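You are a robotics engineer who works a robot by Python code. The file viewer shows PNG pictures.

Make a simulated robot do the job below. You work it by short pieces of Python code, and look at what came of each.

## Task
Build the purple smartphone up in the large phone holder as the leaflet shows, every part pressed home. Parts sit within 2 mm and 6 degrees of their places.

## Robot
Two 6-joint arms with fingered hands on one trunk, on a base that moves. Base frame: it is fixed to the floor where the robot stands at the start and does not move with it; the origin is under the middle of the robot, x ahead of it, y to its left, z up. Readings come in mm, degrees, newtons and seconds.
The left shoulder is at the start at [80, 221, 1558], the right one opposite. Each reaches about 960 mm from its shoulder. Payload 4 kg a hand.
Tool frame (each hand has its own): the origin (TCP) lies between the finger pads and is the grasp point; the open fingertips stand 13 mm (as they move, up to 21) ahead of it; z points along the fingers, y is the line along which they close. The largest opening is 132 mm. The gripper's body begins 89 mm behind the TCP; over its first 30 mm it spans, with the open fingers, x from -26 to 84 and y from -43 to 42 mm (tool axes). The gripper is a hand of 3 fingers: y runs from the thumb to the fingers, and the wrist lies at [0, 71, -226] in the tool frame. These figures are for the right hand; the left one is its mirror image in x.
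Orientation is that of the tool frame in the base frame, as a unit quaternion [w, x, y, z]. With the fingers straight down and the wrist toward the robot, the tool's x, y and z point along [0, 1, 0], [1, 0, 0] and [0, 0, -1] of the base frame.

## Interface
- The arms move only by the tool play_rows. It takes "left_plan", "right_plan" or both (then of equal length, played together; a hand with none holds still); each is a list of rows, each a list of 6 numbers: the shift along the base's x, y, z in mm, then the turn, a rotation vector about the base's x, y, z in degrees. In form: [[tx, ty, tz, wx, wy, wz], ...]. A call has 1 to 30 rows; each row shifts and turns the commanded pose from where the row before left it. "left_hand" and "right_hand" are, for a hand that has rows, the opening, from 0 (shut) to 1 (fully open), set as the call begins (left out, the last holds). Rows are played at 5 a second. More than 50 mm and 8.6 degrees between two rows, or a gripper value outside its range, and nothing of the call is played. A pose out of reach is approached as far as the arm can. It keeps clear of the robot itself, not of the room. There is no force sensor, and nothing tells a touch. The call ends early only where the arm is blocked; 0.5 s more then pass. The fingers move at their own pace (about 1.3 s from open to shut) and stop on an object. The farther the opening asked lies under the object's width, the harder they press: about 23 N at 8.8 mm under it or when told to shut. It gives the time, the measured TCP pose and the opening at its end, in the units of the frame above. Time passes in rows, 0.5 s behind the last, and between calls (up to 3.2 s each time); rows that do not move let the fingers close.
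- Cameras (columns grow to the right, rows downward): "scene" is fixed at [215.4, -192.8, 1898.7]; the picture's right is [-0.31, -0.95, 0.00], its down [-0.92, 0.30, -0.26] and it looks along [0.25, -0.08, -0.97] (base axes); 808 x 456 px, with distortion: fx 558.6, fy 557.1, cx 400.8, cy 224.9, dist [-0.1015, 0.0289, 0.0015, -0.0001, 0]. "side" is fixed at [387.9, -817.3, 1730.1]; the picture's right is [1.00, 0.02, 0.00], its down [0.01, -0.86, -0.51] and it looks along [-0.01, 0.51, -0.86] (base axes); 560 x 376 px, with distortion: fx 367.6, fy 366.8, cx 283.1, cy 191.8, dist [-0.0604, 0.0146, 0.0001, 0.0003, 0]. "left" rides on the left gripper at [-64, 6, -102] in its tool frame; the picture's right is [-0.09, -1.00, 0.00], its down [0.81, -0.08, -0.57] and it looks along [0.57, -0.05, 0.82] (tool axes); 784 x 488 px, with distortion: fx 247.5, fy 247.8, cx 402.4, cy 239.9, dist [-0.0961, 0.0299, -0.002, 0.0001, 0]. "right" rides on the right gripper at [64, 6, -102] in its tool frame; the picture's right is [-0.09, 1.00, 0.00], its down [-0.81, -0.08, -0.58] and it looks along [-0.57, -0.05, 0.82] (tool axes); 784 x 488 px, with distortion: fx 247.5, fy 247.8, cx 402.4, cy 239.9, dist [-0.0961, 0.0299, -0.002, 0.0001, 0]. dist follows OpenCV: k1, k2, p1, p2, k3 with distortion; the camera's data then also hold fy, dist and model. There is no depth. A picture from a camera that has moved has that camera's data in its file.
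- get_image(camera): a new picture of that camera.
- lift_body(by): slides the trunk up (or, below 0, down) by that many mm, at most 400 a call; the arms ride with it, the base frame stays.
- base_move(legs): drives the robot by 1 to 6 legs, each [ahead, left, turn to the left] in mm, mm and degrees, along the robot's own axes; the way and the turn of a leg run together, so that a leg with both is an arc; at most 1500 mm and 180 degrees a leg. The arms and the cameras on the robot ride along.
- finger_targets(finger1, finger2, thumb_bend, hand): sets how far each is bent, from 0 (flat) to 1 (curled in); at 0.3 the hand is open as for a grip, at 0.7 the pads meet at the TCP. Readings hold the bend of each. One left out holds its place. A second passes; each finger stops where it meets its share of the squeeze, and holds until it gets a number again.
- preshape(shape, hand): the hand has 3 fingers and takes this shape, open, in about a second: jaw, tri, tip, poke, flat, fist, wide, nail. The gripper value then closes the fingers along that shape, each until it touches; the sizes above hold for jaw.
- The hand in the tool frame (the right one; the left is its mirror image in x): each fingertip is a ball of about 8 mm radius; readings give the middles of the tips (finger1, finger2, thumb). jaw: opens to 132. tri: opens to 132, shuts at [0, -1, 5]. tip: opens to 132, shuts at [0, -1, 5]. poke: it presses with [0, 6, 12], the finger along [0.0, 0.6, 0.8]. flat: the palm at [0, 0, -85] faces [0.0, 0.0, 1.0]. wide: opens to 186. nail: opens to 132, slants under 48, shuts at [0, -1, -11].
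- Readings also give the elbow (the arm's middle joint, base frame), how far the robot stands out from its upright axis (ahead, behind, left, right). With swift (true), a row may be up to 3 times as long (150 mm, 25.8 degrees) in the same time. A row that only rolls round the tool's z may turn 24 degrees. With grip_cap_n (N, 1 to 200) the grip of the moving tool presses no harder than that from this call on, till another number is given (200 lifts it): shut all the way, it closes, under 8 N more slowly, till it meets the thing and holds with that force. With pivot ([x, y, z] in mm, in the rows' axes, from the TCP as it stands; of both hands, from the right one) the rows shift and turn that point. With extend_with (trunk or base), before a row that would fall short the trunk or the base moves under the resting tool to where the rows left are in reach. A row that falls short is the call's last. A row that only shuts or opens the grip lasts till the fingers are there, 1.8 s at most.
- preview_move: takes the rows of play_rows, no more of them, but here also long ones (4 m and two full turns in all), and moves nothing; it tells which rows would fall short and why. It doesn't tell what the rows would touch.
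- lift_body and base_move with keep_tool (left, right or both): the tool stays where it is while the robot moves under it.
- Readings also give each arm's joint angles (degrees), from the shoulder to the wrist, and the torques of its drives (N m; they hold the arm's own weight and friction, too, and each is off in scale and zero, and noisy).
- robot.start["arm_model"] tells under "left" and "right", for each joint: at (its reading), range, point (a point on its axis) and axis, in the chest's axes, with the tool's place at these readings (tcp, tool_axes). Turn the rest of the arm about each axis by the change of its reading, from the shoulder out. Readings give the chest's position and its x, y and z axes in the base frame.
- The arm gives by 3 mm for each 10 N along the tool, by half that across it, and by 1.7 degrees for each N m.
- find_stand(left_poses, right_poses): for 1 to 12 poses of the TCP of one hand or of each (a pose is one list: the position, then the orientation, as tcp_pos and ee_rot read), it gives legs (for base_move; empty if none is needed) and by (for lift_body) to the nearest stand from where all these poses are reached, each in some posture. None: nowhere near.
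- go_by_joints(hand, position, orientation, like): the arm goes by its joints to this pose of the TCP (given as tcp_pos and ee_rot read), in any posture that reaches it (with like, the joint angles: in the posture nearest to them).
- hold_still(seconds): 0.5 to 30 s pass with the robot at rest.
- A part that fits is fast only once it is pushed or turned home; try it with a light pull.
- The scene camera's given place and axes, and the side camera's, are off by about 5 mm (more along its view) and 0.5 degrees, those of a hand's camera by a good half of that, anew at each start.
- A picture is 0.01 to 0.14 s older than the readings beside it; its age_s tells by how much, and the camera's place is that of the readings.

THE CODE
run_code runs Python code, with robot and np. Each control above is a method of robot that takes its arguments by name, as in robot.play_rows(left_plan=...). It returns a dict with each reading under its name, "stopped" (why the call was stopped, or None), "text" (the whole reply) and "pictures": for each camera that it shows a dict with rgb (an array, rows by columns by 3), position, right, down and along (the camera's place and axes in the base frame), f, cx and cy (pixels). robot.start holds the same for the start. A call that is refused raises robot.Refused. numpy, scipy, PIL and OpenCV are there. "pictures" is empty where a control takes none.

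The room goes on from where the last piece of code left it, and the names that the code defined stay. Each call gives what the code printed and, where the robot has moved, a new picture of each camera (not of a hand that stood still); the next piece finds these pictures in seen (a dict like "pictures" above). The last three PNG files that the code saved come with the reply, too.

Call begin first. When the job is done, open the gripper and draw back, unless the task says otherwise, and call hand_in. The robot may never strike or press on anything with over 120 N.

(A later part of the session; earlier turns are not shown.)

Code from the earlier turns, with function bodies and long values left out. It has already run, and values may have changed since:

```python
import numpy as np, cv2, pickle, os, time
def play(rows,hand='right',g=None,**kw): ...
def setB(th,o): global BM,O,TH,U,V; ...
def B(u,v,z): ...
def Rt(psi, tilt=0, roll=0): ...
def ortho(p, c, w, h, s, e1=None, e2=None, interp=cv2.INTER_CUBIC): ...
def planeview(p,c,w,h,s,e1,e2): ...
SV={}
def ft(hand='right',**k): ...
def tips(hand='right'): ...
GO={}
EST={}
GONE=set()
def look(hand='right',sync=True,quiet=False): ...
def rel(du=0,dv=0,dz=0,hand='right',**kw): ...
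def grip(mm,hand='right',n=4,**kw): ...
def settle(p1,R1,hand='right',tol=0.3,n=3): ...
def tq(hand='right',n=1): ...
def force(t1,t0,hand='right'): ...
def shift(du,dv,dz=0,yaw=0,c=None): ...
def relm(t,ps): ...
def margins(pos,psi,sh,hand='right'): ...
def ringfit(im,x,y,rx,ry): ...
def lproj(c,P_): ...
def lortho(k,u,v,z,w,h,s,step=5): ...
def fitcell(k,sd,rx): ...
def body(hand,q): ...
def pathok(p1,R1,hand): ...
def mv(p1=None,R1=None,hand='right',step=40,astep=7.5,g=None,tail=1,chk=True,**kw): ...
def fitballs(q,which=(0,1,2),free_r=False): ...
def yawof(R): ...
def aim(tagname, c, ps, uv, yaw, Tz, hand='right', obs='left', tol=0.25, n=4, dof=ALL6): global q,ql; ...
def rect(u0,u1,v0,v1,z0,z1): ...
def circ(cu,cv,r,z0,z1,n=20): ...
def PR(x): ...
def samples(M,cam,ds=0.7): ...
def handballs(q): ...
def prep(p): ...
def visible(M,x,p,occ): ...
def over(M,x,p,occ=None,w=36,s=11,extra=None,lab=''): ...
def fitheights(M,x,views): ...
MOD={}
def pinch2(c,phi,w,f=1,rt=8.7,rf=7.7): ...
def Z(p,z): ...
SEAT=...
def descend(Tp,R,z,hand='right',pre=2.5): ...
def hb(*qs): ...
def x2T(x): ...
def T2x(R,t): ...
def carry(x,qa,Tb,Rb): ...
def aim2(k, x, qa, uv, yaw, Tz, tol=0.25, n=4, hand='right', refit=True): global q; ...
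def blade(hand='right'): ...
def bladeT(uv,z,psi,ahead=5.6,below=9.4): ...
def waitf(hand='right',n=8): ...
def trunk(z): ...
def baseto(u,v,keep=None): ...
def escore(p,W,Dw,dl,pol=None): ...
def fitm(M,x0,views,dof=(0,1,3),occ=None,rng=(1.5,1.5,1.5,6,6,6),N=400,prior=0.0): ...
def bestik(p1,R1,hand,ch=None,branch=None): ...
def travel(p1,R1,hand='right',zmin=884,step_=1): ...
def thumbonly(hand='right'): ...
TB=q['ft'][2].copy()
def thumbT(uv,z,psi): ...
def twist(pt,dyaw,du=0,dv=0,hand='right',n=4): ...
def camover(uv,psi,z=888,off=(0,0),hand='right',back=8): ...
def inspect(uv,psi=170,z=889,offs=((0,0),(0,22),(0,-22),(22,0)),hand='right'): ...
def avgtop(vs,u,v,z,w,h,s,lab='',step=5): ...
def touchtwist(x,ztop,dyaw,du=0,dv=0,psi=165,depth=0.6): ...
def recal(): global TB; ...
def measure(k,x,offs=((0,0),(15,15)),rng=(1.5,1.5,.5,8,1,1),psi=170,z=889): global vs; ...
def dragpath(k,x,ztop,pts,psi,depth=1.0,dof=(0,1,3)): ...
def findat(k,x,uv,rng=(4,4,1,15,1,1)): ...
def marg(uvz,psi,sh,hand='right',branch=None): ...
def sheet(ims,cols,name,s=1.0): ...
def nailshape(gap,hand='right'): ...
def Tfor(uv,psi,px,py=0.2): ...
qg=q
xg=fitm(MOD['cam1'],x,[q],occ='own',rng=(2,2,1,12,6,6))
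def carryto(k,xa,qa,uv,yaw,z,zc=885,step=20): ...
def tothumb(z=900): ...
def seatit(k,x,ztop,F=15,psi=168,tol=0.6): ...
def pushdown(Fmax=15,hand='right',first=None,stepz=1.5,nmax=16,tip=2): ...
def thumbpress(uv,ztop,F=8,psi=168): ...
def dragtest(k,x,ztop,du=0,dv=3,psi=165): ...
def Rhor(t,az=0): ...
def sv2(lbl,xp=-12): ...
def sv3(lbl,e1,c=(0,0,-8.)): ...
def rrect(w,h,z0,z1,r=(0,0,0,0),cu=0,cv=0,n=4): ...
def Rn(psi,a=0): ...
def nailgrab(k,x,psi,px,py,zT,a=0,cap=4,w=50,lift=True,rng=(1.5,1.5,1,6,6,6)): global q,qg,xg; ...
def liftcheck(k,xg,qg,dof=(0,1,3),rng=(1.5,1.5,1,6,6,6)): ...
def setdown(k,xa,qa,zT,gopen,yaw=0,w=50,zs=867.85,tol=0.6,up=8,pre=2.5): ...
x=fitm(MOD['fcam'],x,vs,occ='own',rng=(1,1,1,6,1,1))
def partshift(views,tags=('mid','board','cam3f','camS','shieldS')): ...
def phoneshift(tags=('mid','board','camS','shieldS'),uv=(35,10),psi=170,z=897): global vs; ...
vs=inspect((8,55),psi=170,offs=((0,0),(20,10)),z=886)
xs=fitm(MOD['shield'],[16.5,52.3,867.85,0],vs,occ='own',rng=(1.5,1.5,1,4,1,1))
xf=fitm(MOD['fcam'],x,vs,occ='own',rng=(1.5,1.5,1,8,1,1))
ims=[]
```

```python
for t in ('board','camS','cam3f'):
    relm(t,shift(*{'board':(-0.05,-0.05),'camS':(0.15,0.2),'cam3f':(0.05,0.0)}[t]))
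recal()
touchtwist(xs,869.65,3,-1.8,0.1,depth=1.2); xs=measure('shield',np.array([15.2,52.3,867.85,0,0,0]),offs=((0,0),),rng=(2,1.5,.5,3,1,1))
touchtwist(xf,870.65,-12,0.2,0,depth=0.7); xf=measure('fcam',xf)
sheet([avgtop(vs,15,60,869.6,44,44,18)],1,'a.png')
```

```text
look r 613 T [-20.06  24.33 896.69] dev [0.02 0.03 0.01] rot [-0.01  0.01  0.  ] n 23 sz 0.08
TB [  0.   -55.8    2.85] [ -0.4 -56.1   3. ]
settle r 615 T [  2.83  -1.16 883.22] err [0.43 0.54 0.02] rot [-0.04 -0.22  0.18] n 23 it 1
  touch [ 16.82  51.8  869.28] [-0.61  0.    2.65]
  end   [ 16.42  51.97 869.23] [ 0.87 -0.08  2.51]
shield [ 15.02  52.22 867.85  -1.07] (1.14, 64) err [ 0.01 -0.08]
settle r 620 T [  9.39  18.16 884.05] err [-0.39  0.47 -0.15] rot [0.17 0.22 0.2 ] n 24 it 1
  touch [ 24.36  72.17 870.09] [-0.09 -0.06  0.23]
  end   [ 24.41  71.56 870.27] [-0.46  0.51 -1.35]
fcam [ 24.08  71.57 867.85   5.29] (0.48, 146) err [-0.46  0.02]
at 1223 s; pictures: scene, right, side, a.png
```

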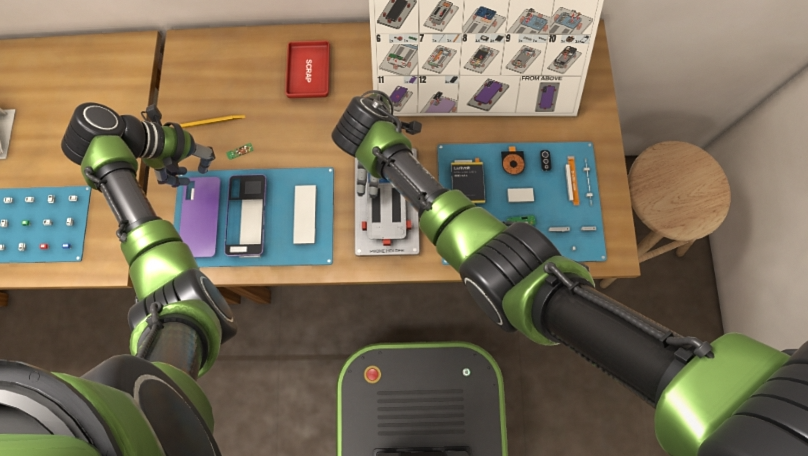

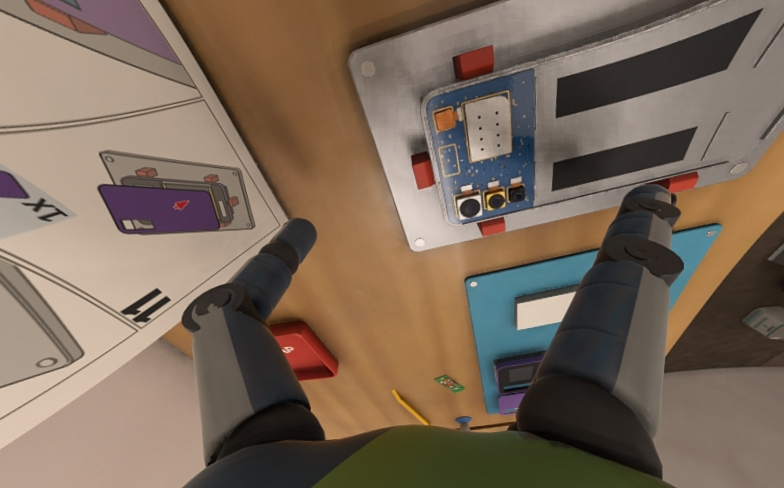

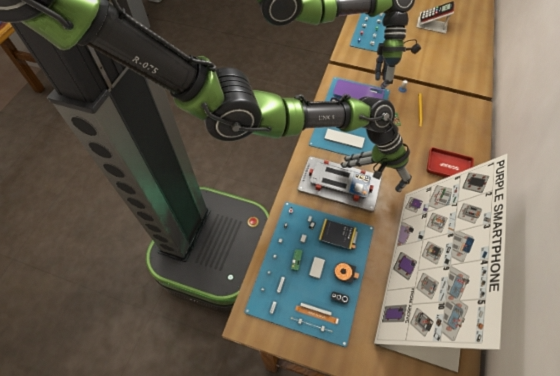

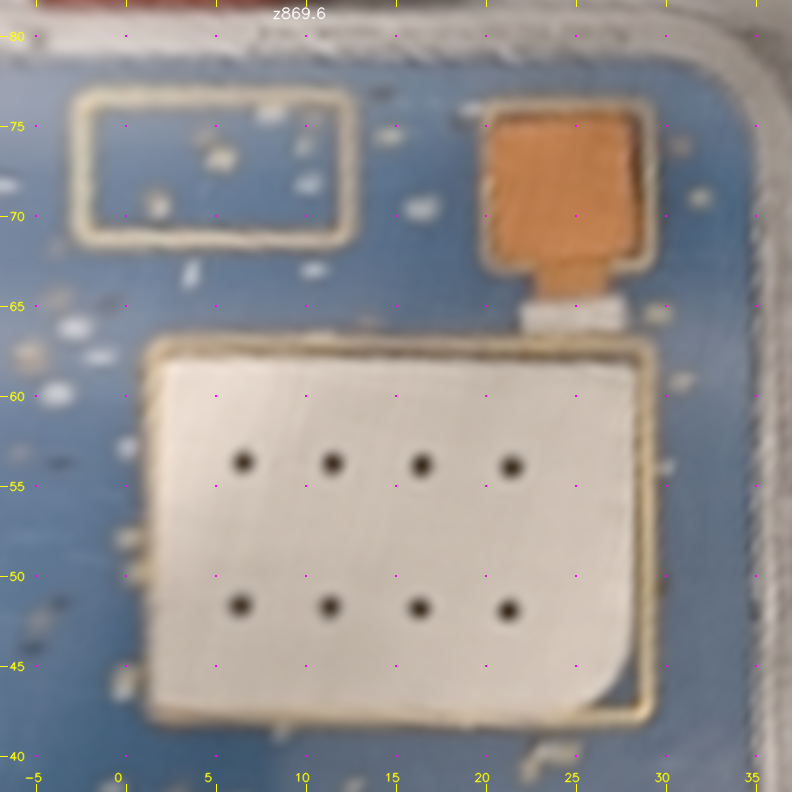

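```python
def nailthumb():
    global TN
    play([[0]*6],'right',grip_cap_n=200); ft('right',finger1=0.0,finger2=0.0,thumb_bend=0.63); waitf(); return recalN()
def recalN():
    global TN
    q=look(quiet=True); fitballs(q,(2,)); t=np.array(q['tips'][2]); TN=np.array([0,(q['ft'][2][1]*2+t[1])/3-2.2,(q['ft'][2][2]+t[2]+4.2)/3+10.9]); print('TN',TN,q['ft'][2],t); return q
def nailT(uv,z,psi): return B(uv[0],uv[1],z)-Rt(psi)@TN
def npress(uv,ztop,F=15,psi=180,stepz=1.5):
    mv(nailT(uv,ztop+8,psi),Rt(psi),step=20,tail=1); settle(nailT(uv,ztop+2,psi),Rt(psi),n=2); q=pushdown(F,first=2.5,stepz=stepz,nmax=22)
    mv(nailT(uv,ztop+4,psi),Rt(psi),step=2); rel(dz=8,step=8); return q
mv(Z(EST['right'][0],897),tail=0); nailthumb()
npress([15,52.3],869.65,F=20); recalN()
xs=measure('shield',xs,offs=((0,0),),rng=(1,1,.5,2,1,1),z=892)
```

```text
fingers 111.7 [[11.4, 103.8, -12.6], [-12.6, 104.0, -12.9], [-0.3, -21.3, 4.1]] [0.0, 0.0, 0.63]
TN [  0.   -23.23  15.32] [  0.   -20.9    4.95] [ -0.3 -21.3   4.1]
settle r 627 T [ 15.16  28.65 886.99] err [ 0.16 -0.41  0.02] rot [-0.04  0.06 -0.04] n 21 it 1
push cmd/true/F(tip): 884.5/885.3/1.6N(14.9,49.8,881.1) 883.0/884.1/2.7N(14.9,50.0,880.0) 881.5/883.4/3.4N(14.9,49.2,879.9) 880.0/884.1/9.0N(15.4,49.6,879.9) 878.5/885.4/13.6N(14.6,49.8,879.5) 877.0/882.5/9.7N(14.9,50.2,879.6) 875.5/882.4/14.1N(14.9,50.3,879.5) 874.0/882.1/16.7N(14.9,50.9,879.3) 872.5/881.9/18.5N(14.8,51.1,879.1) 871.0/881.5/22.0N(14.1,51.3,878.9)
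TN [  0.   -23.9   15.88] [  0.   -21.5    5.65] [ -0.8 -22.1   5.1]
shield [ 14.99  52.23 867.85  -1.16] (1.14, 64) err [-0.03 -0.07]
at 1241 s; pictures: scene, right, side
```

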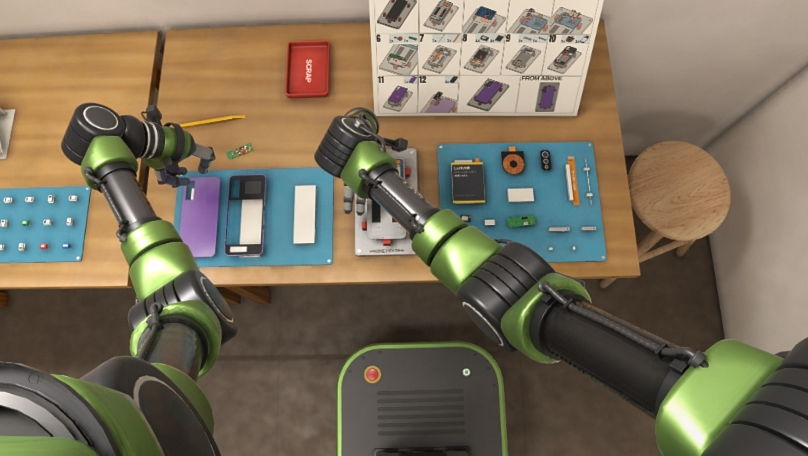

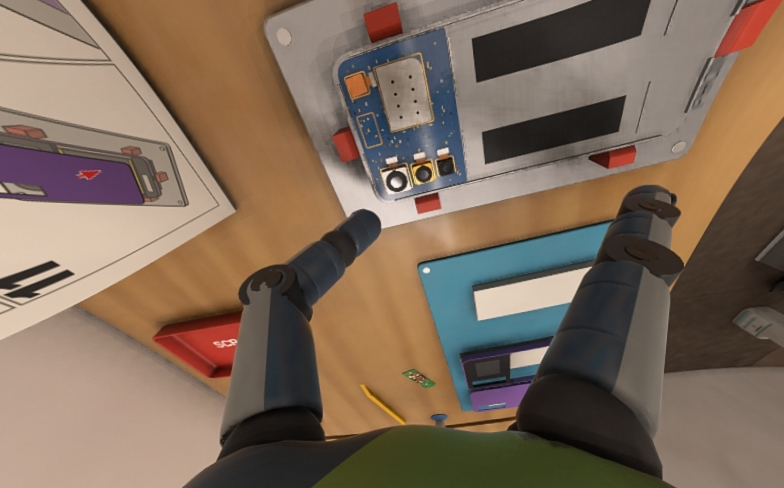

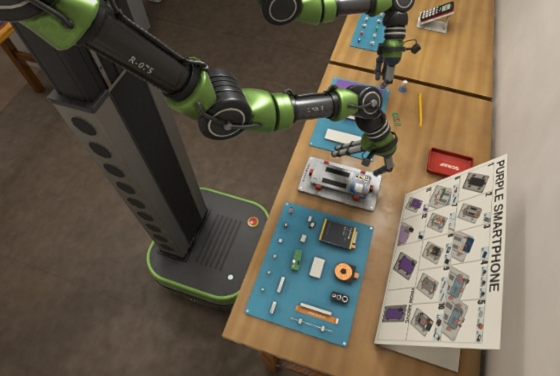

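```python
mv(Z(EST['right'][0],897),tail=0); thumbonly(); recal()
touchtwist(xs,869.65,0,-1.8,0,depth=1.2); xs=measure('shield',xs,offs=((0,0),),rng=(2.5,1.5,.5,3,1,1))
```

```text
fingers 145.2 [[11.4, 103.8, -12.6], [-12.6, 104.0, -12.9], [0.0, -54.9, 4.3]] [0.0, 0.0, 0.42]
look r 640 T [-40.29  66.98 896.79] dev [-0.36  0.28 -0.21] rot [ 0.02 -0.04  0.01] n 17 sz 0.11
TB [  0.  -55.    4.1] [  0.  -54.9   4.3]
settle r 642 T [  0.78  -0.73 884.43] err [ 0.02  0.16 -0.02] rot [ 0.05 -0.17 -0.22] n 22 it 1
  touch [ 14.85  52.16 869.22] [ 0.6  -0.31  2.36]
  end   [ 13.19  52.06 868.19] [-0.38  0.85  0.31]
shield [ 14.74  52.23 867.85  -0.93] (1.15, 64) err [-0.28 -0.08]
at 1253 s; pictures: scene, right, side
```

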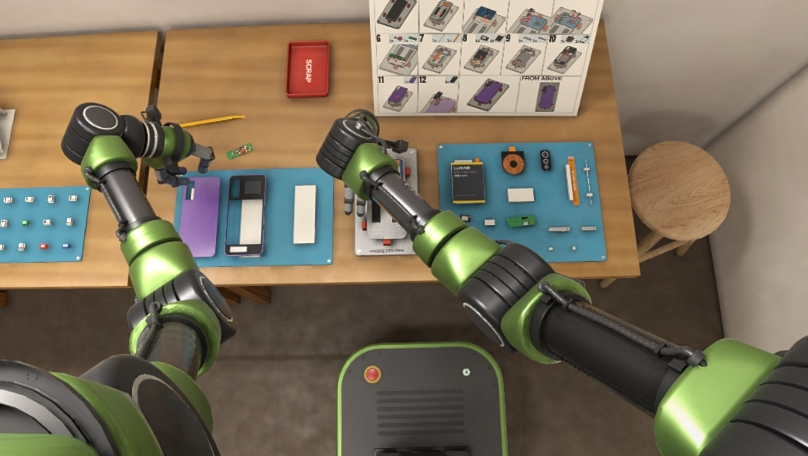

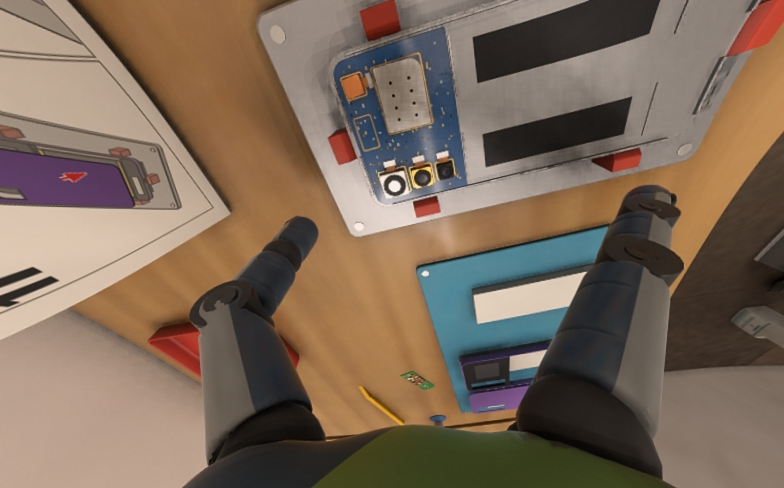

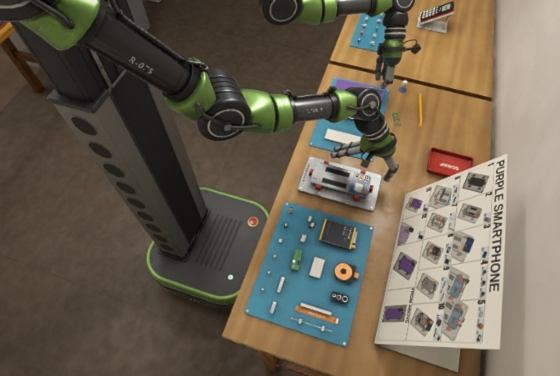

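```python
REG=dict(cam3=(-20.5,40.3,13,7,870.0),cam2=(-20,52.2,15.5,9,870.5),cam1=(-20,66.7,17,12,871.0),shield=(14,52.3,22,15,869.65),fcam=(24.5,69.6,7.4,12.5,870.0),ear=(4.6,72.6,13.6,6.4,870.9),
         board=(-5,52,9,40,867.85),mid=(0,10,60,34,866.8))
def regshift(pA,pB,k,s=8):
    u,v,w,h,z=REG[k]; g=lambda p,m:cv2.GaussianBlur(np.log(planeview(p,B(u,v,z),w+m,h+m,s,U,V)[0].astype(np.float32)+20),(0,0),1.5)
    A=g(pA,0); Bm=g(pB,4); best=None
    f=lambda im:np.ascontiguousarray(im.mean(2)+0.7*(im[...,0]-im[...,2]))
    A=f(A);Bm=f(Bm); r=cv2.matchTemplate(Bm,A,cv2.TM_CCOEFF_NORMED); iy,ix=np.unravel_index(r.argmax(),r.shape)
    W=np.array([[1,0,ix],[0,1,iy]],np.float32)
    try: cc,W=cv2.findTransformECC(A,Bm,W,cv2.MOTION_EUCLIDEAN,(3,60,1e-5),None,1)
    except Exception: cc=-1
    c=np.array([(A.shape[1]-1)/2,(A.shape[0]-1)/2,1]); d=(W@c-np.array([(Bm.shape[1]-1)/2,(Bm.shape[0]-1)/2]))/s
    return np.array([d[0],-d[1],-np.degrees(np.arctan2(W[1,0],W[0,0]))]),cc
def view(uv=(3,52),psi=170,z=886): return inspect(uv,psi=psi,offs=((0,0),),z=z)[0]
def compare(pA,pB,ks,ref='board'):
    r0,_=regshift(pA,pB,ref); out={}
    for k in ks:
        d,cc=regshift(pA,pB,k); out[k]=d-r0; print('   %s vs %s'%(k,ref),np.round(d-r0,2),'cc %.2f'%cc)
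    return out
def rub(uv,ztop,du,dv,F=2.5,psi=168,dyaw=0):
    mv(thumbT(uv,ztop+9,psi),Rt(psi),step=25,tail=1); look(quiet=True); mv(thumbT(uv,ztop+1.5,psi),Rt(psi),step=4,tail=2); look(quiet=True); t0=tq()
    mv(thumbT(uv,ztop-F*0.55,psi),Rt(psi),step=1,tail=2); f0=force(tq(),t0)
    twist(EST['right'][0]+EST['right'][1]@TB,dyaw,du,dv,n=max(3,int(abs(dyaw)/2.5),int(np.hypot(du,dv)/0.6))); f1=force(tq(),t0); print('  rub',np.round(uv,1),(du,dv),'F',np.round(f0,1),np.round(f1,1))
    rel(dz=4,step=2,tail=0); rel(dz=6,step=6,tail=0)
TOPS=dict(cam3=870.85,cam2=871.95,cam1=872.45,shield=869.65,fcam=870.65,ear=870.95)
def playtest(ks,d=2.5,F=2.5):
    P_=[]
    for sg in (1,-1):
        for k in ks: rub(SEAT[k][:2]-[sg*d/2,0],TOPS[k],sg*d,0,F)
        P_.append(view())
    compare(P_[0],P_[1],ks); return P_
PP=playtest(['cam3','cam2','cam1','shield','fcam'])
compare(PP[0],PP[1],['board'],'mid')
sheet([avgtop([p],1,56,869.6,72,50,13) for p in PP],2,'a.png')
```

```text
rub [-23.4  40.3] (2.5, 0) F [ 0.3 -0.6  2.6] [-0.4  0.4  0.7]
  rub [-23.4  52.2] (2.5, 0) F [-0.4  0.   2.3] [-1.   0.6  1.6]
  rub [-23.4  66.7] (2.5, 0) F [ 0.5 -0.   3.3] [-1.1  0.2  3.7]
  rub [13.8 52.3] (2.5, 0) F [0.1 0.4 1.2] [-1.4  1.3  0.8]
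  rub [23.3 71.5] (2.5, 0) F [0.3 0.7 1.9] [-1.1  1.4  1.2]
  rub [-20.9  40.3] (-2.5, 0) F [ 0.2 -0.5  2.8] [ 0.9 -0.7  1.5]
  rub [-20.9  52.2] (-2.5, 0) F [-0.1  1.   1. ] [1.6 0.7 1.6]
  rub [-20.9  66.7] (-2.5, 0) F [0.9 0.4 1.6] [1.  0.7 1.2]
  rub [16.3 52.3] (-2.5, 0) F [0.6 0.1 1.5] [1.5 0.1 2.8]
  rub [25.8 71.5] (-2.5, 0) F [-0.1  0.7 -0.1] [1.1 0.7 0.3]
   cam3 vs board [-0.03  0.03  0.02] cc 0.99
   cam2 vs board [ 0.01 -0.01  0.16] cc 0.99
   cam1 vs board [ 0.05 -0.01 -0.1 ] cc 0.99
   shield vs board [ 0.   -0.06 -0.02] cc 0.99
   fcam vs board [ 0.06 -0.11 -0.11] cc 1.00
   board vs mid [-0.41 -0.11 -0.27] cc 0.98
at 1317 s; pictures: scene, right, side, a.png
```

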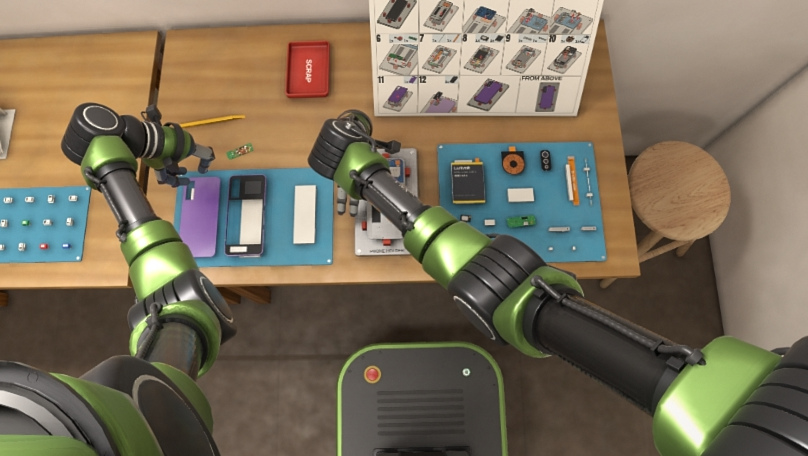

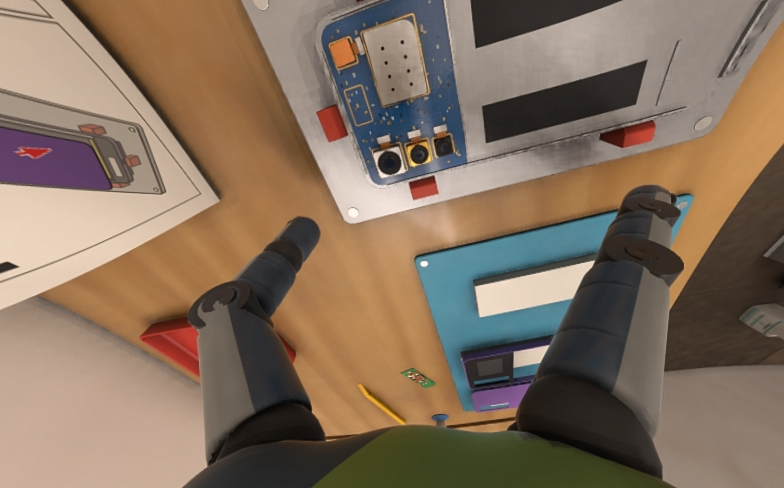

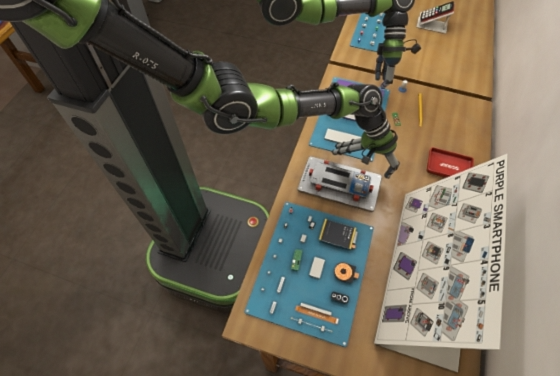

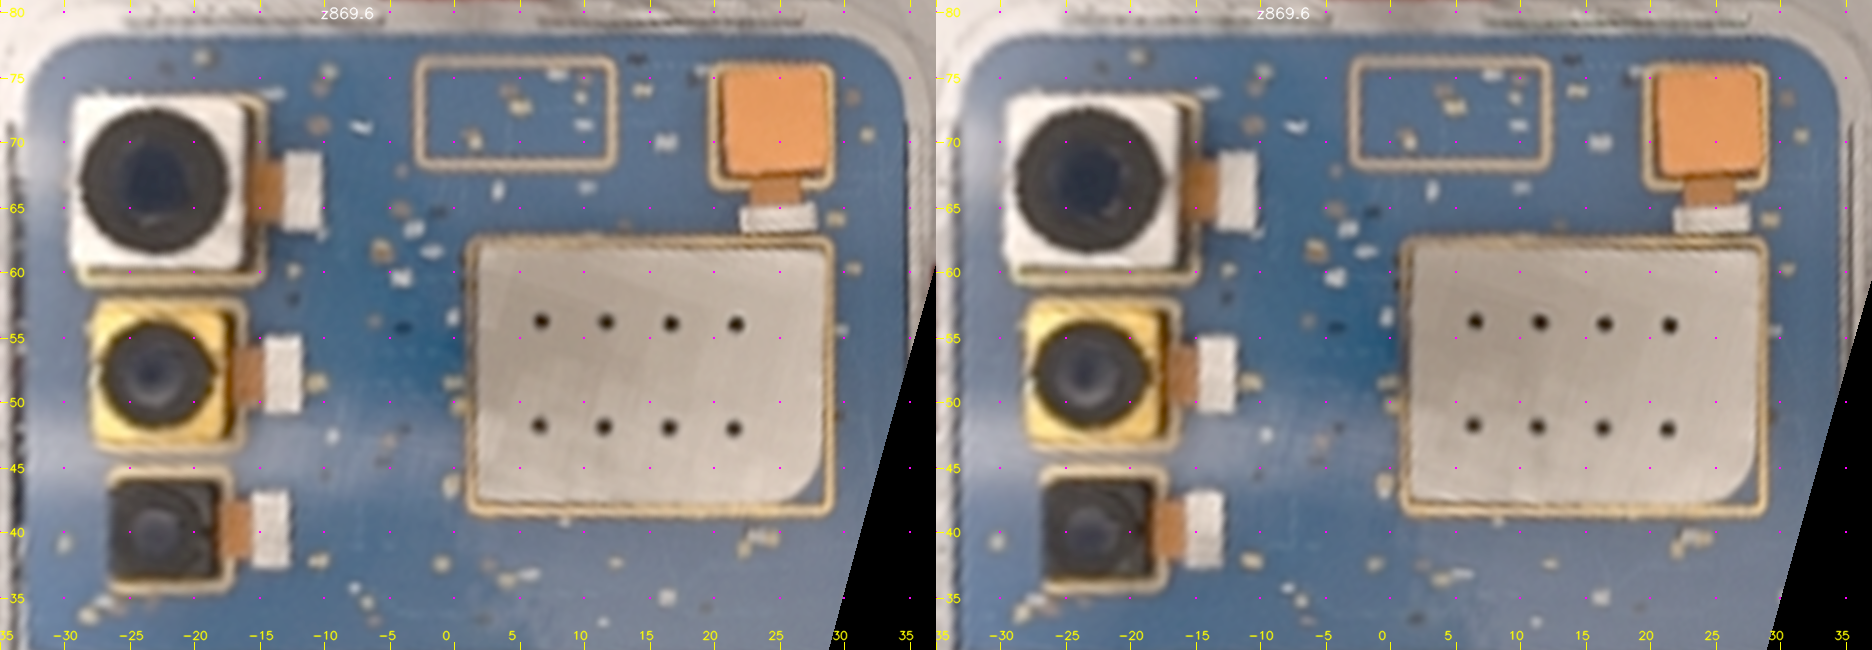

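```python
REG.update(post=(0,87.5,20,11,868),postL=(-42.5,54,12,20,868),mid=(-2,14,52,22,866.8),rimL=(-35,15,6,24,867.5))
print('old pair'); compare(PP[0],PP[1],['board','mid','rimL','postL'],'post')
P2=[]
for sg in (1,-1):
    rub([-4.5-sg*2,36],867.85,sg*4,0,F=3.5); P2.append(view())
print('board rubbed'); compare(P2[0],P2[1],['board','mid','rimL','postL'],'post')
P3=[]
for sg in (1,-1):
    rub([0-sg*2.5,10],866.8,sg*5,0,F=5); P3.append(view())
print('chassis rubbed'); compare(P3[0],P3[1],['board','mid','rimL','postL'],'post')
```

```text
old pair
   board vs post [-0.9   0.08  0.15] cc 0.98
   mid vs post [-0.4   0.13  0.15] cc 1.00
   rimL vs post [-0.36  0.33  0.24] cc 0.97
   postL vs post [-0.23  0.24  0.29] cc 1.00
  rub [-6.5 36. ] (4, 0) F [0.3 1.6 0.3] [-1.3  1.4  1.3]
  rub [-2.5 36. ] (-4, 0) F [ 0.6 -0.7  4.4] [1.5 0.3 2.8]
board rubbed
   board vs post [ 0.02 -0.01  0.61] cc 0.97
   mid vs post [ 0.14 -0.02  0.56] cc 0.99
   rimL vs post [0.09 0.87 1.17] cc 0.96
   postL vs post [-0.    0.04  0.71] cc 1.00
  rub [-2.5 10. ] (5, 0) F [ 0.8 -0.6  3.8] [-1.9  0.6  3.5]
  rub [ 2.5 10. ] (-5, 0) F [-0.6  0.6  2.3] [ 2.3 -0.2  3.2]
chassis rubbed
   board vs post [-0.09  0.19 -0.46] cc 0.92
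   mid vs post [-0.07  0.14 -0.66] cc 1.00
   rimL vs post [-0.12  1.14 -0.67] cc 0.94
   postL vs post [-0.11  0.12 -0.47] cc 1.00
at 1353 s; pictures: scene, side
```

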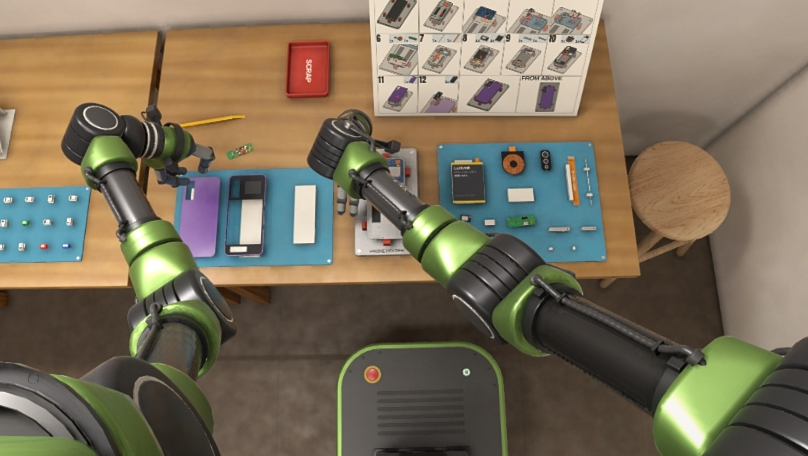

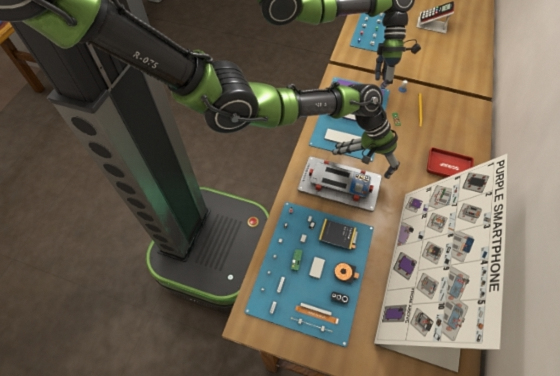

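```python
recal()
RP={k:SEAT[k][:2].copy() for k in TOPS}; RP['shield']=np.array([13.,59.8])
def playtest(ks,d=6,F=2.2):
    P_=[]
    for sg in (1,-1):
        for k in ks: rub(RP[k]-[sg*d/3,0],TOPS[k],sg*d,0,F)
        P_.append(view())
    compare(P_[0],P_[1],ks); compare(P_[0],P_[1],['board','postL'],'mid'); return P_
PP=playtest(['cam3','cam2','cam1','shield','fcam'])
sheet([avgtop([p],1,56,869.6,72,50,13) for p in PP],2,'a.png')
```

```text
look r 680 T [-52.13  66.81 885.06] dev [0.02 0.01 0.02] rot [ 0.   -0.   -0.01] n 13 sz 0.15
TB [  0. -54.   4.] [  0.3 -53.8   3. ]
  rub [-24.2  40.3] (6, 0) F [-0.6 -0.3  2.5] [-1.6  0.9  1.9]
  rub [-24.2  52.2] (6, 0) F [0.  0.1 2.1] [-1.5  1.2  2. ]
  rub [-24.2  66.7] (6, 0) F [1.6 0.4 2.6] [-0.9  1.1  2.5]
  rub [11.  59.8] (6, 0) F [0.4 0.5 0.6] [-0.5  0.4  0.7]
  rub [22.5 71.5] (6, 0) F [-0.4  0.4  1.3] [-0.7  1.4  0.5]
  rub [-20.2  40.3] (-6, 0) F [0.2 0.6 1.2] [1.3 0.3 1.6]
  rub [-20.2  52.2] (-6, 0) F [ 0.5 -1.1  1.7] [ 0.8 -0.4  1. ]
  rub [-20.2  66.7] (-6, 0) F [0.3 0.2 0.7] [1.8 0.6 1.5]
  rub [15.  59.8] (-6, 0) F [-0.4  0.8 -0.1] [0.  0.2 1. ]
  rub [26.5 71.5] (-6, 0) F [-0.1  0.8 -0.5] [ 0.6  1.5 -0.7]
   cam3 vs board [0.05 0.1  0.9 ] cc 0.99
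   cam2 vs board [ 0.06  0.09 -0.19] cc 0.98
   cam1 vs board [ 0.03  0.09 -0.11] cc 0.99
   shield vs board [0.02 0.04 0.04] cc 0.97
   fcam vs board [ 0.05  0.02 -0.55] cc 0.99
   board vs mid [ 0.15 -0.14 -0.06] cc 0.93
   postL vs mid [ 0.15 -0.04 -0.13] cc 1.00
at 1427 s; pictures: scene, side, a.png
```

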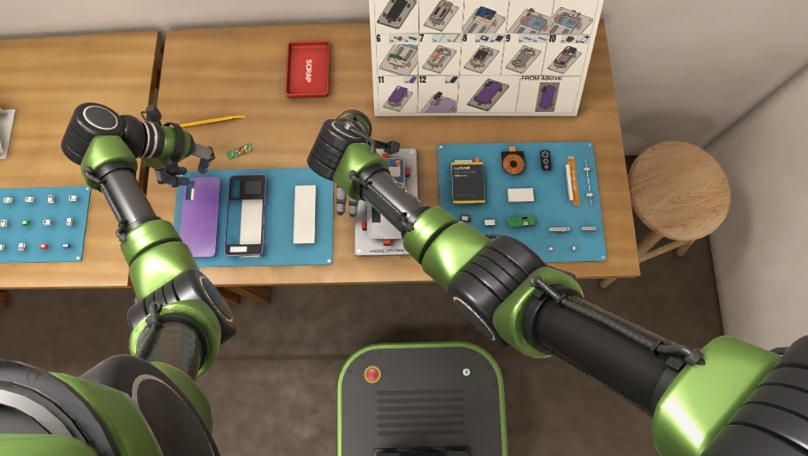

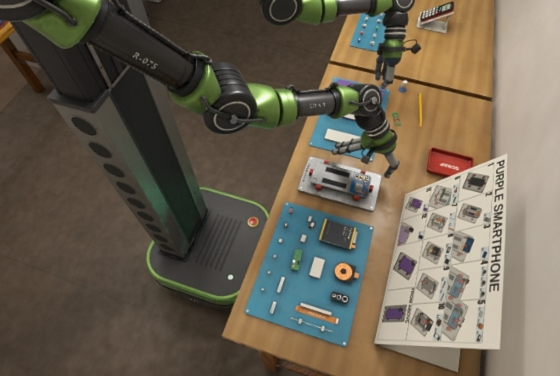

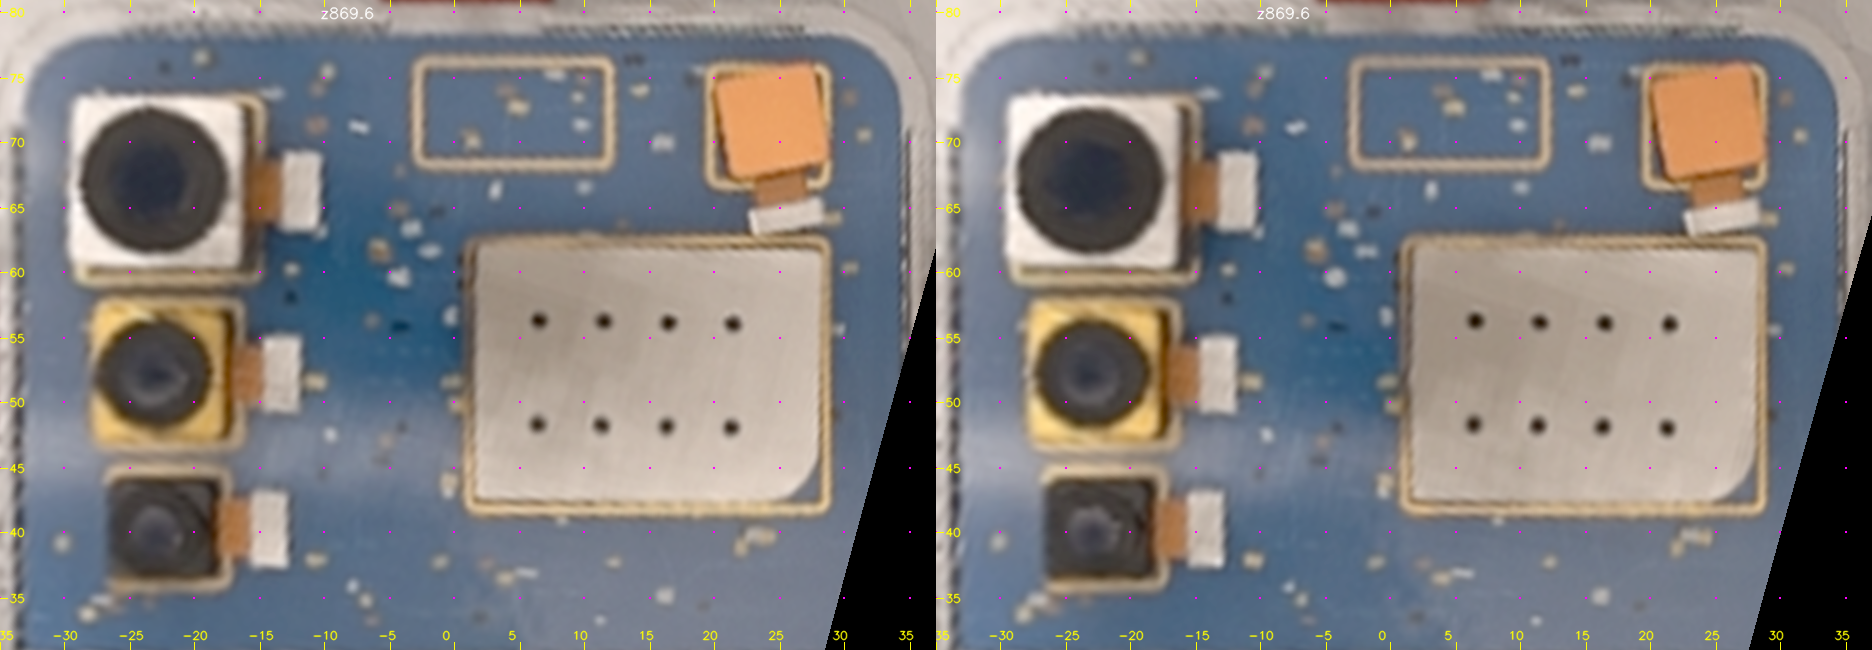

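```python
SHF=[rrect(26.6,19.6,0,1.8,(0,5,0,0))]+MOD['shield']; MOD['shieldF']=SHF; SEAT['shieldF']=SEAT['shield']
mv(Z(EST['right'][0],895),tail=0); nailshape(18)
x=xs.copy(); x[3]=0
xh,q=nailgrab('shield',x,180,2,-1.2,866.75,a=5,cap=2.5,lift=False)
t0=tq(); rel(dz=3,step=1,tail=2); q=look(sync=False); print(force(tq(),t0)); tips()
xu=fitm(MOD['shield'],carry(xg,qg,q['T'],q['R']),[q],dof=(3,),occ='own',rng=(1,1,1,1,1,1),N=5); s_up=fitm.score
xd=fitm(MOD['shield'],xg,[q],dof=(3,),occ='own',rng=(1,1,1,1,1,1),N=5); print('score if lifted',s_up,'if stayed',fitm.score)
sheet([over(MOD['shield'],xg,qg,handballs(qg),w=50,s=14),over(MOD['shield'],xu,q,handballs(q),w=50,s=14,extra=xg[:4])],2,'a.png')
```

```text
nail 18.0 [[11.7, 16.8, -10.9], [-12.1, 17.5, -10.4], [-0.1, -18.5, -12.0]] [0.7, 0.7, 0.5]
seen [ 14.98  52.2  867.85  -1.03] (0.84, 64)
settle r 708 T [ 13.2   50.84 866.58] err [ 0.23 -0.16 -0.17] rot [ 0.27 -0.26  0.06] n 10 it 2
nail 0.1 [[11.7, 4.9, -10.8], [-11.5, 5.9, -11.1], [0.3, -4.4, -13.4]] [0.76, 0.76, 0.61]
look r 709 T [ 13.28  50.76 866.69] dev [ 0.08 -0.08  0.11] rot [-0.05  0.06 -0.06] n 6 sz 0.19
shut [ 14.82  52.32 867.85  -2.48] (0.76, 8)
look r 710 T [ 13.33  50.65 869.12] dev [ 0.12 -0.19 -0.46] rot [-0.01  0.1  -0.09] n 6 sz 0.20
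[ 0.04 -0.03  0.2 ]
nail 0.1 [[11.7, 4.9, -10.8], [-11.5, 5.9, -11.1], [0.3, -4.4, -13.4]] [0.76, 0.76, 0.61]
score if lifted (0.2, 8) if stayed (0.56, 13)
at 1443 s; pictures: scene, right, side, a.png
```

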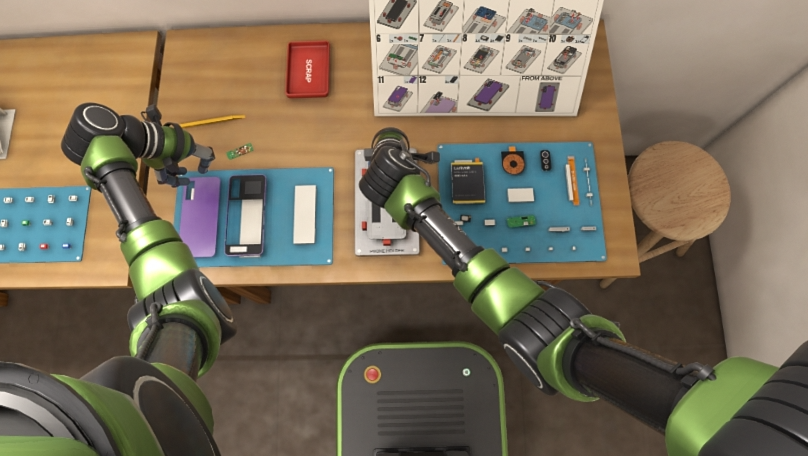

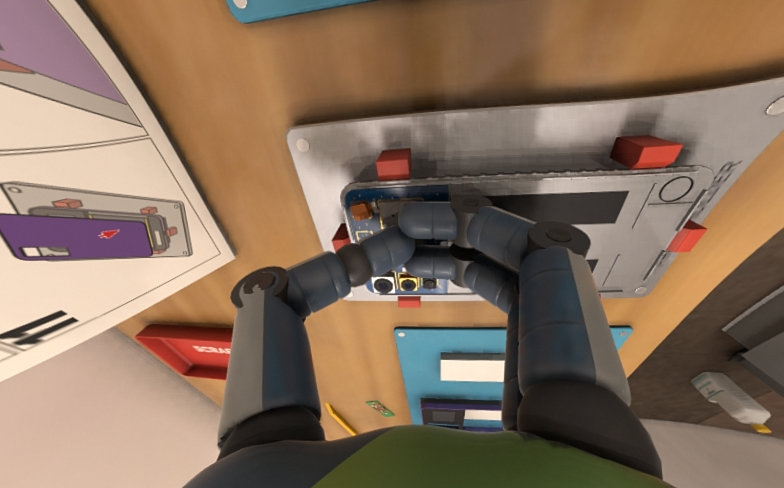

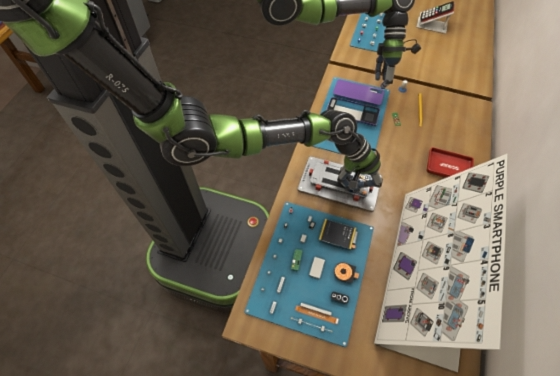

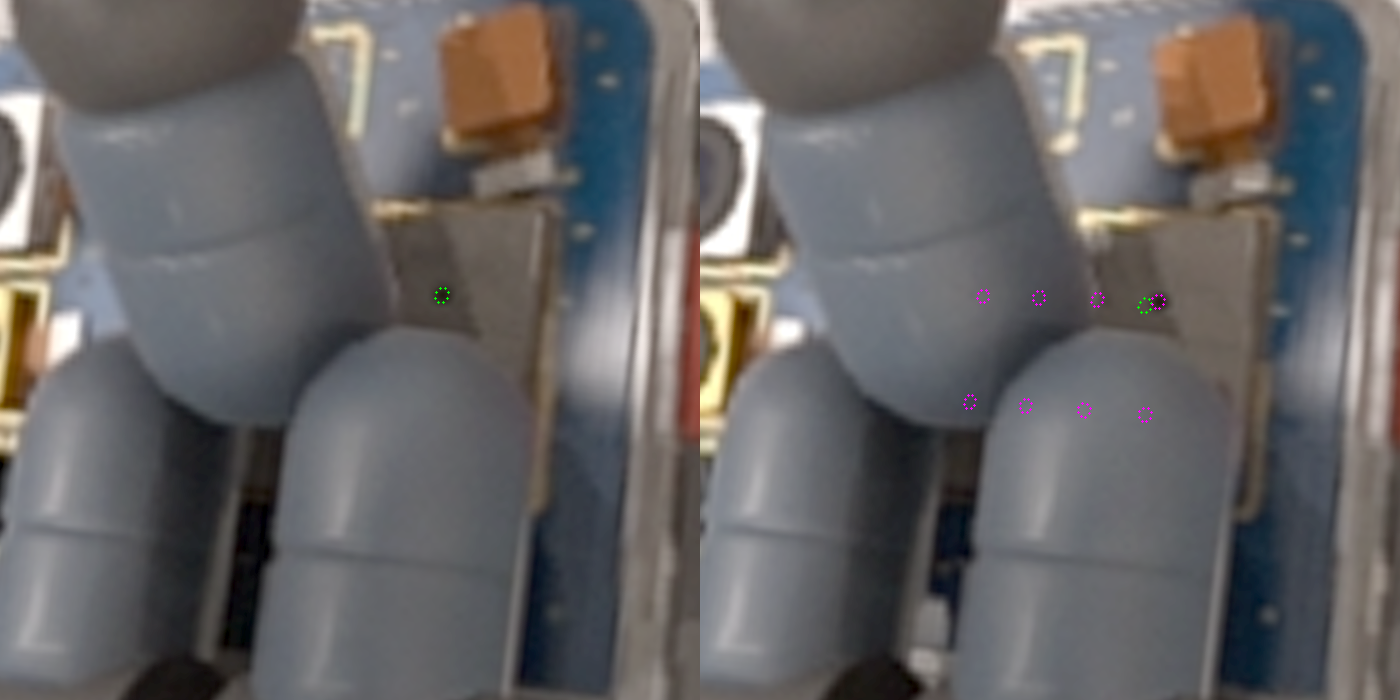

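```python
def probe(z0,z1,dz=0.6,Fmax=3.5,hand='right'):
    T=EST[hand][0].copy(); mv(Z(T,z0),None,hand,step=3,tail=2,chk=False); look(hand,quiet=True); t0=tq(hand); log=[]
    for z in np.arange(z0-dz,z1-.01,-dz):
        mv(Z(T,z),None,hand,step=1,tail=1,chk=False); q=look(hand,sync=False,quiet=True); F=force(tq(hand),t0,hand)[2]; log.append('%.1f/%.1f/%.1fN'%(z,q['T'][2],F))
        if F>Fmax: break
    print('probe cmd/true/F',' '.join(log)); return q
rel(dz=2,step=2); grip(5,n=5,grip_cap_n=10); waitf()
q=probe(870.5,864); tips(); rel(dz=5,step=3)
```

```text
nail 4.4 [[11.9, 9.8, -10.7], [-11.8, 10.3, -11.1], [-0.6, -10.9, -12.4]] [0.73, 0.73, 0.57]
probe cmd/true/F 869.9/869.7/0.4N 869.3/869.2/-1.3N 868.7/869.3/-0.2N 868.1/868.2/0.7N 867.5/867.5/0.8N 866.9/867.0/1.1N 866.3/866.6/1.7N 865.7/866.5/2.3N 865.1/866.4/4.6N
nail 5.8 [[11.7, 11.0, -11.1], [-11.8, 10.3, -11.1], [-0.4, -11.2, -11.5]] [0.73, 0.73, 0.56]
at 1453 s; pictures: scene, right, side
```

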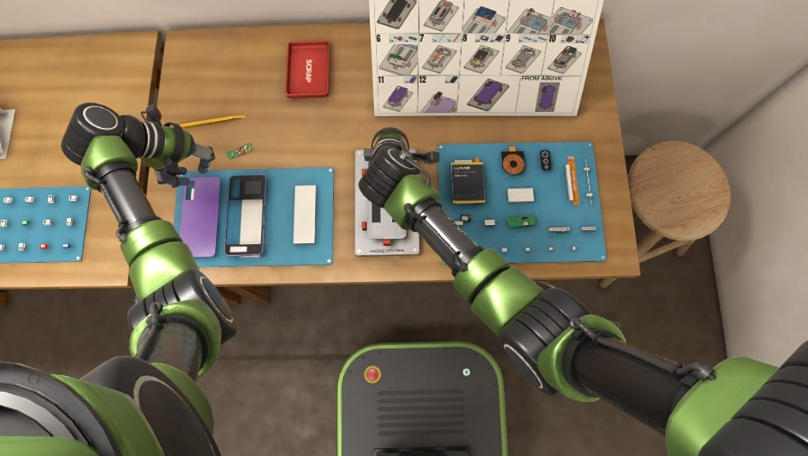

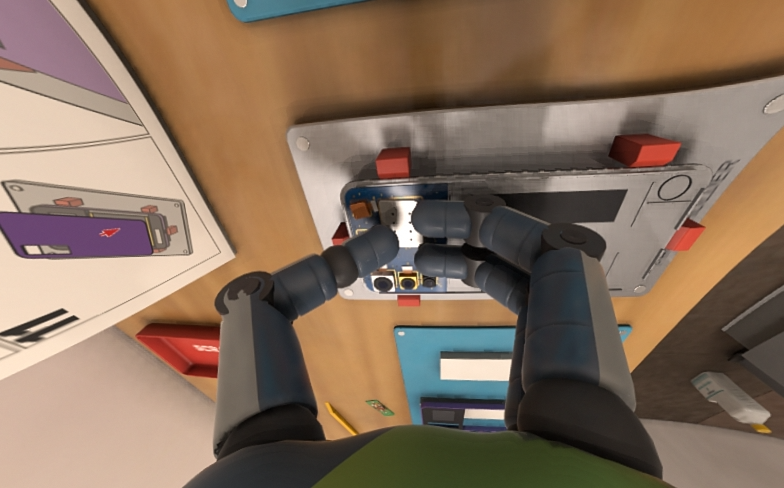

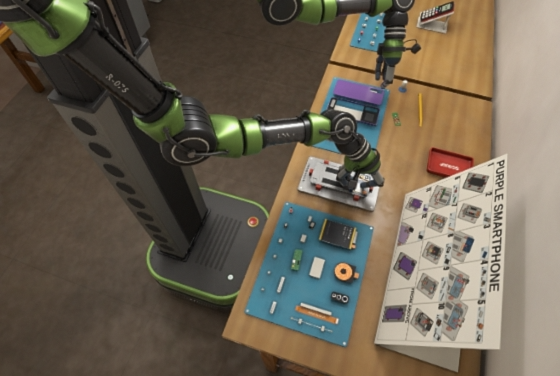

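```python
def zraw(q): return q['T'][2]-(q['tcp']+GO[q['cam']])[2]
print('vis-raw z',zraw(q),'tilt',np.degrees(np.arcsin(q['R'][2,:2])))
mv(B(0,0,873),step=20); q=probe(866.5,861); print('vis-raw z',zraw(q),q['n']); rel(dz=12,step=4)
mv(B(0,0,880)); mv(B(265,6,880),Rn(170,5)); look(); mv(B(265,6,856),step=8); q=probe(852,846); print('vis-raw z',zraw(q),q['n']); rel(dz=16,step=6)
mv(B(320,-14,868),Rn(160,5)); look(); mv(B(320,-14,848),step=8); q=probe(844.5,838); print('vis-raw z',zraw(q),q['n']); rel(dz=36,step=9)
```

```text
vis-raw z -1.0828712722404816 tilt [ 0.19 -5.33]
probe cmd/true/F 865.9/866.0/0.9N 865.3/864.9/0.3N 864.7/864.5/1.5N 864.1/864.2/0.5N 863.5/864.3/3.7N
vis-raw z 0.4986072027946875 12
look r 727 T [263.86   6.04 879.44] dev [-1.14  0.04 -0.56] rot [-0.07  0.21 -0.02] n 18 sz 0.10
probe cmd/true/F 851.4/851.7/0.3N 850.8/851.1/-0.0N 850.2/850.8/-1.5N 849.6/850.1/0.9N 849.0/849.9/-0.5N 848.4/849.6/3.1N 847.8/849.5/1.7N 847.2/849.7/4.0N
vis-raw z 0.4737943138325136 13
look r 737 T [319.24 -14.3  867.72] dev [-0.76 -0.3  -0.28] rot [-0.16 -0.19 -0.01] n 14 sz 0.16
probe cmd/true/F 843.9/843.7/-0.4N 843.3/843.4/0.8N 842.7/843.2/-1.3N 842.1/842.3/1.8N 841.5/842.0/-0.1N 840.9/841.8/3.2N 840.3/841.9/1.6N 839.7/841.8/5.7N
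vis-raw z -0.286726348445427 11
at 1479 s; pictures: scene, right, side
```

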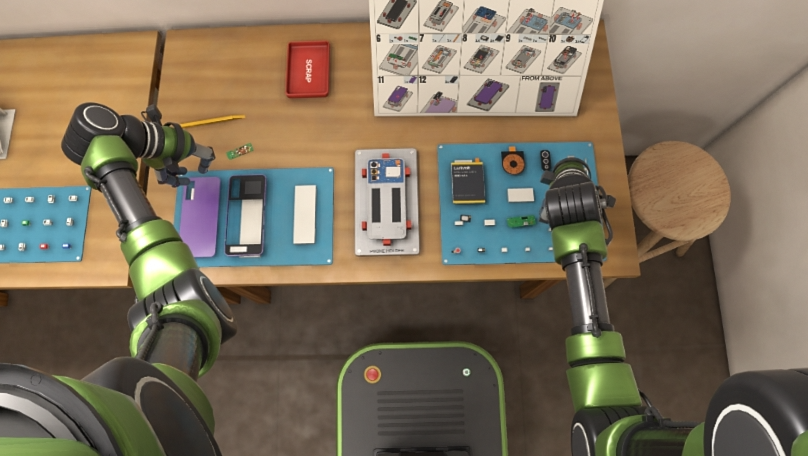

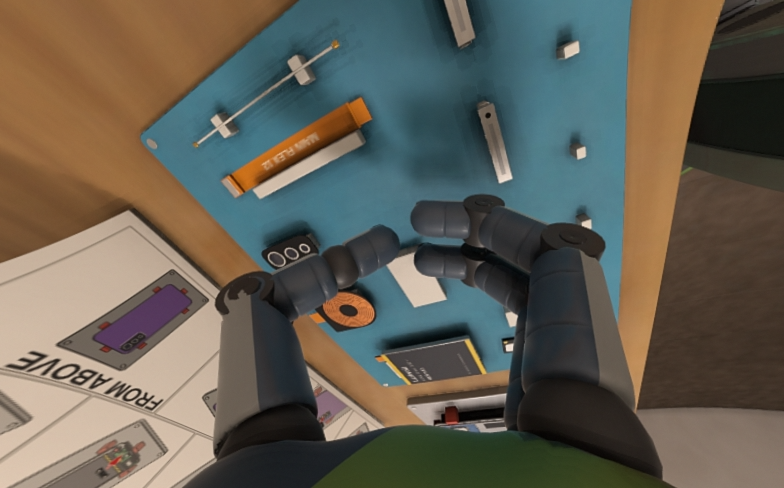

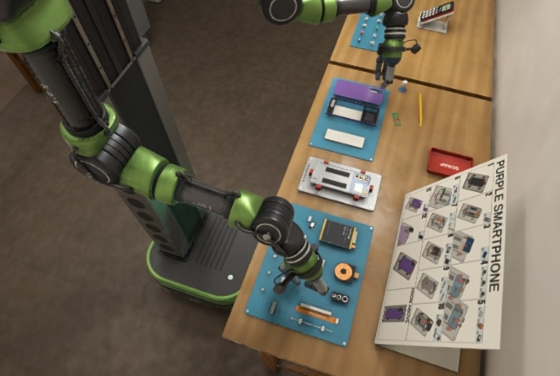

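```python
grip(17,n=1); Tp=Tfor(SEAT['shield'],180,2,-1.2)
mv(Z(Tp,880),Rn(180,5),tail=1); look(); settle(Z(Tp,871),Rn(180,5),n=2); q=probe(867.5,863.5,Fmax=2.2); qg=q
rel(dz=0.4,step=1); grip(0,n=8,grip_cap_n=2.5); waitf(); qg=look(sync=False)
xg=fitm(MOD['shield'],xs,[qg],occ='own',rng=(1,1,1,2,1,1)); print(xg,fitm.score)
t0=tq(); rel(dz=3.5,step=1,tail=2); q=look(sync=False); print(force(tq(),t0)); tips()
xu=fitm(MOD['shield'],carry(xg,qg,q['T'],q['R']),[q],dof=(3,),occ='own',rng=(1,1,1,1,1,1),N=5); s_up=fitm.score
xd=fitm(MOD['shield'],xg,[q],dof=(3,),occ='own',rng=(1,1,1,1,1,1),N=5); print('score if lifted',s_up,'if stayed',fitm.score)
sheet([over(MOD['shield'],xg,qg,handballs(qg),w=50,s=14),over(MOD['shield'],xu,q,handballs(q),w=50,s=14,extra=xg[:4])],2,'a.png')
```

```text
look r 747 T [ 12.37  49.97 878.94] dev [-0.65 -1.13 -1.06] rot [ 0.22  0.01 -0.07] n 7 sz 0.16
settle r 749 T [ 13.4   51.67 871.24] err [0.38 0.57 0.24] rot [0.08 0.01 0.04] n 8 it 1
probe cmd/true/F 866.9/866.7/-0.1N 866.3/866.1/-0.1N 865.7/865.6/0.8N 865.1/865.5/0.1N 864.5/865.8/2.4N
nail 10.4 [[12.0, 13.8, -10.9], [-12.7, 13.9, -10.8], [0.3, -14.4, -11.1]] [0.72, 0.72, 0.54]
look r 756 T [ 12.84  50.87 865.41] dev [-0.56 -0.8   0.51] rot [ 0.03  0.05 -0.09] n 10 sz 0.10
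[ 15.14  52.07 867.85  -1.13   0.     0.  ] (0.83, 62)
look r 757 T [ 13.41  51.94 868.56] dev [0.01 0.27 0.16] rot [ 0.04  0.12 -0.02] n 6 sz 0.20
[ 0.13  1.94 -2.26]
nail 0.0 [[11.9, 7.3, -11.3], [-11.9, 7.3, -10.9], [-0.3, -7.2, -11.7]] [0.75, 0.75, 0.6]
score if lifted (0.28, 22) if stayed (0.74, 21)
at 1492 s; pictures: scene, right, side, a.png
```

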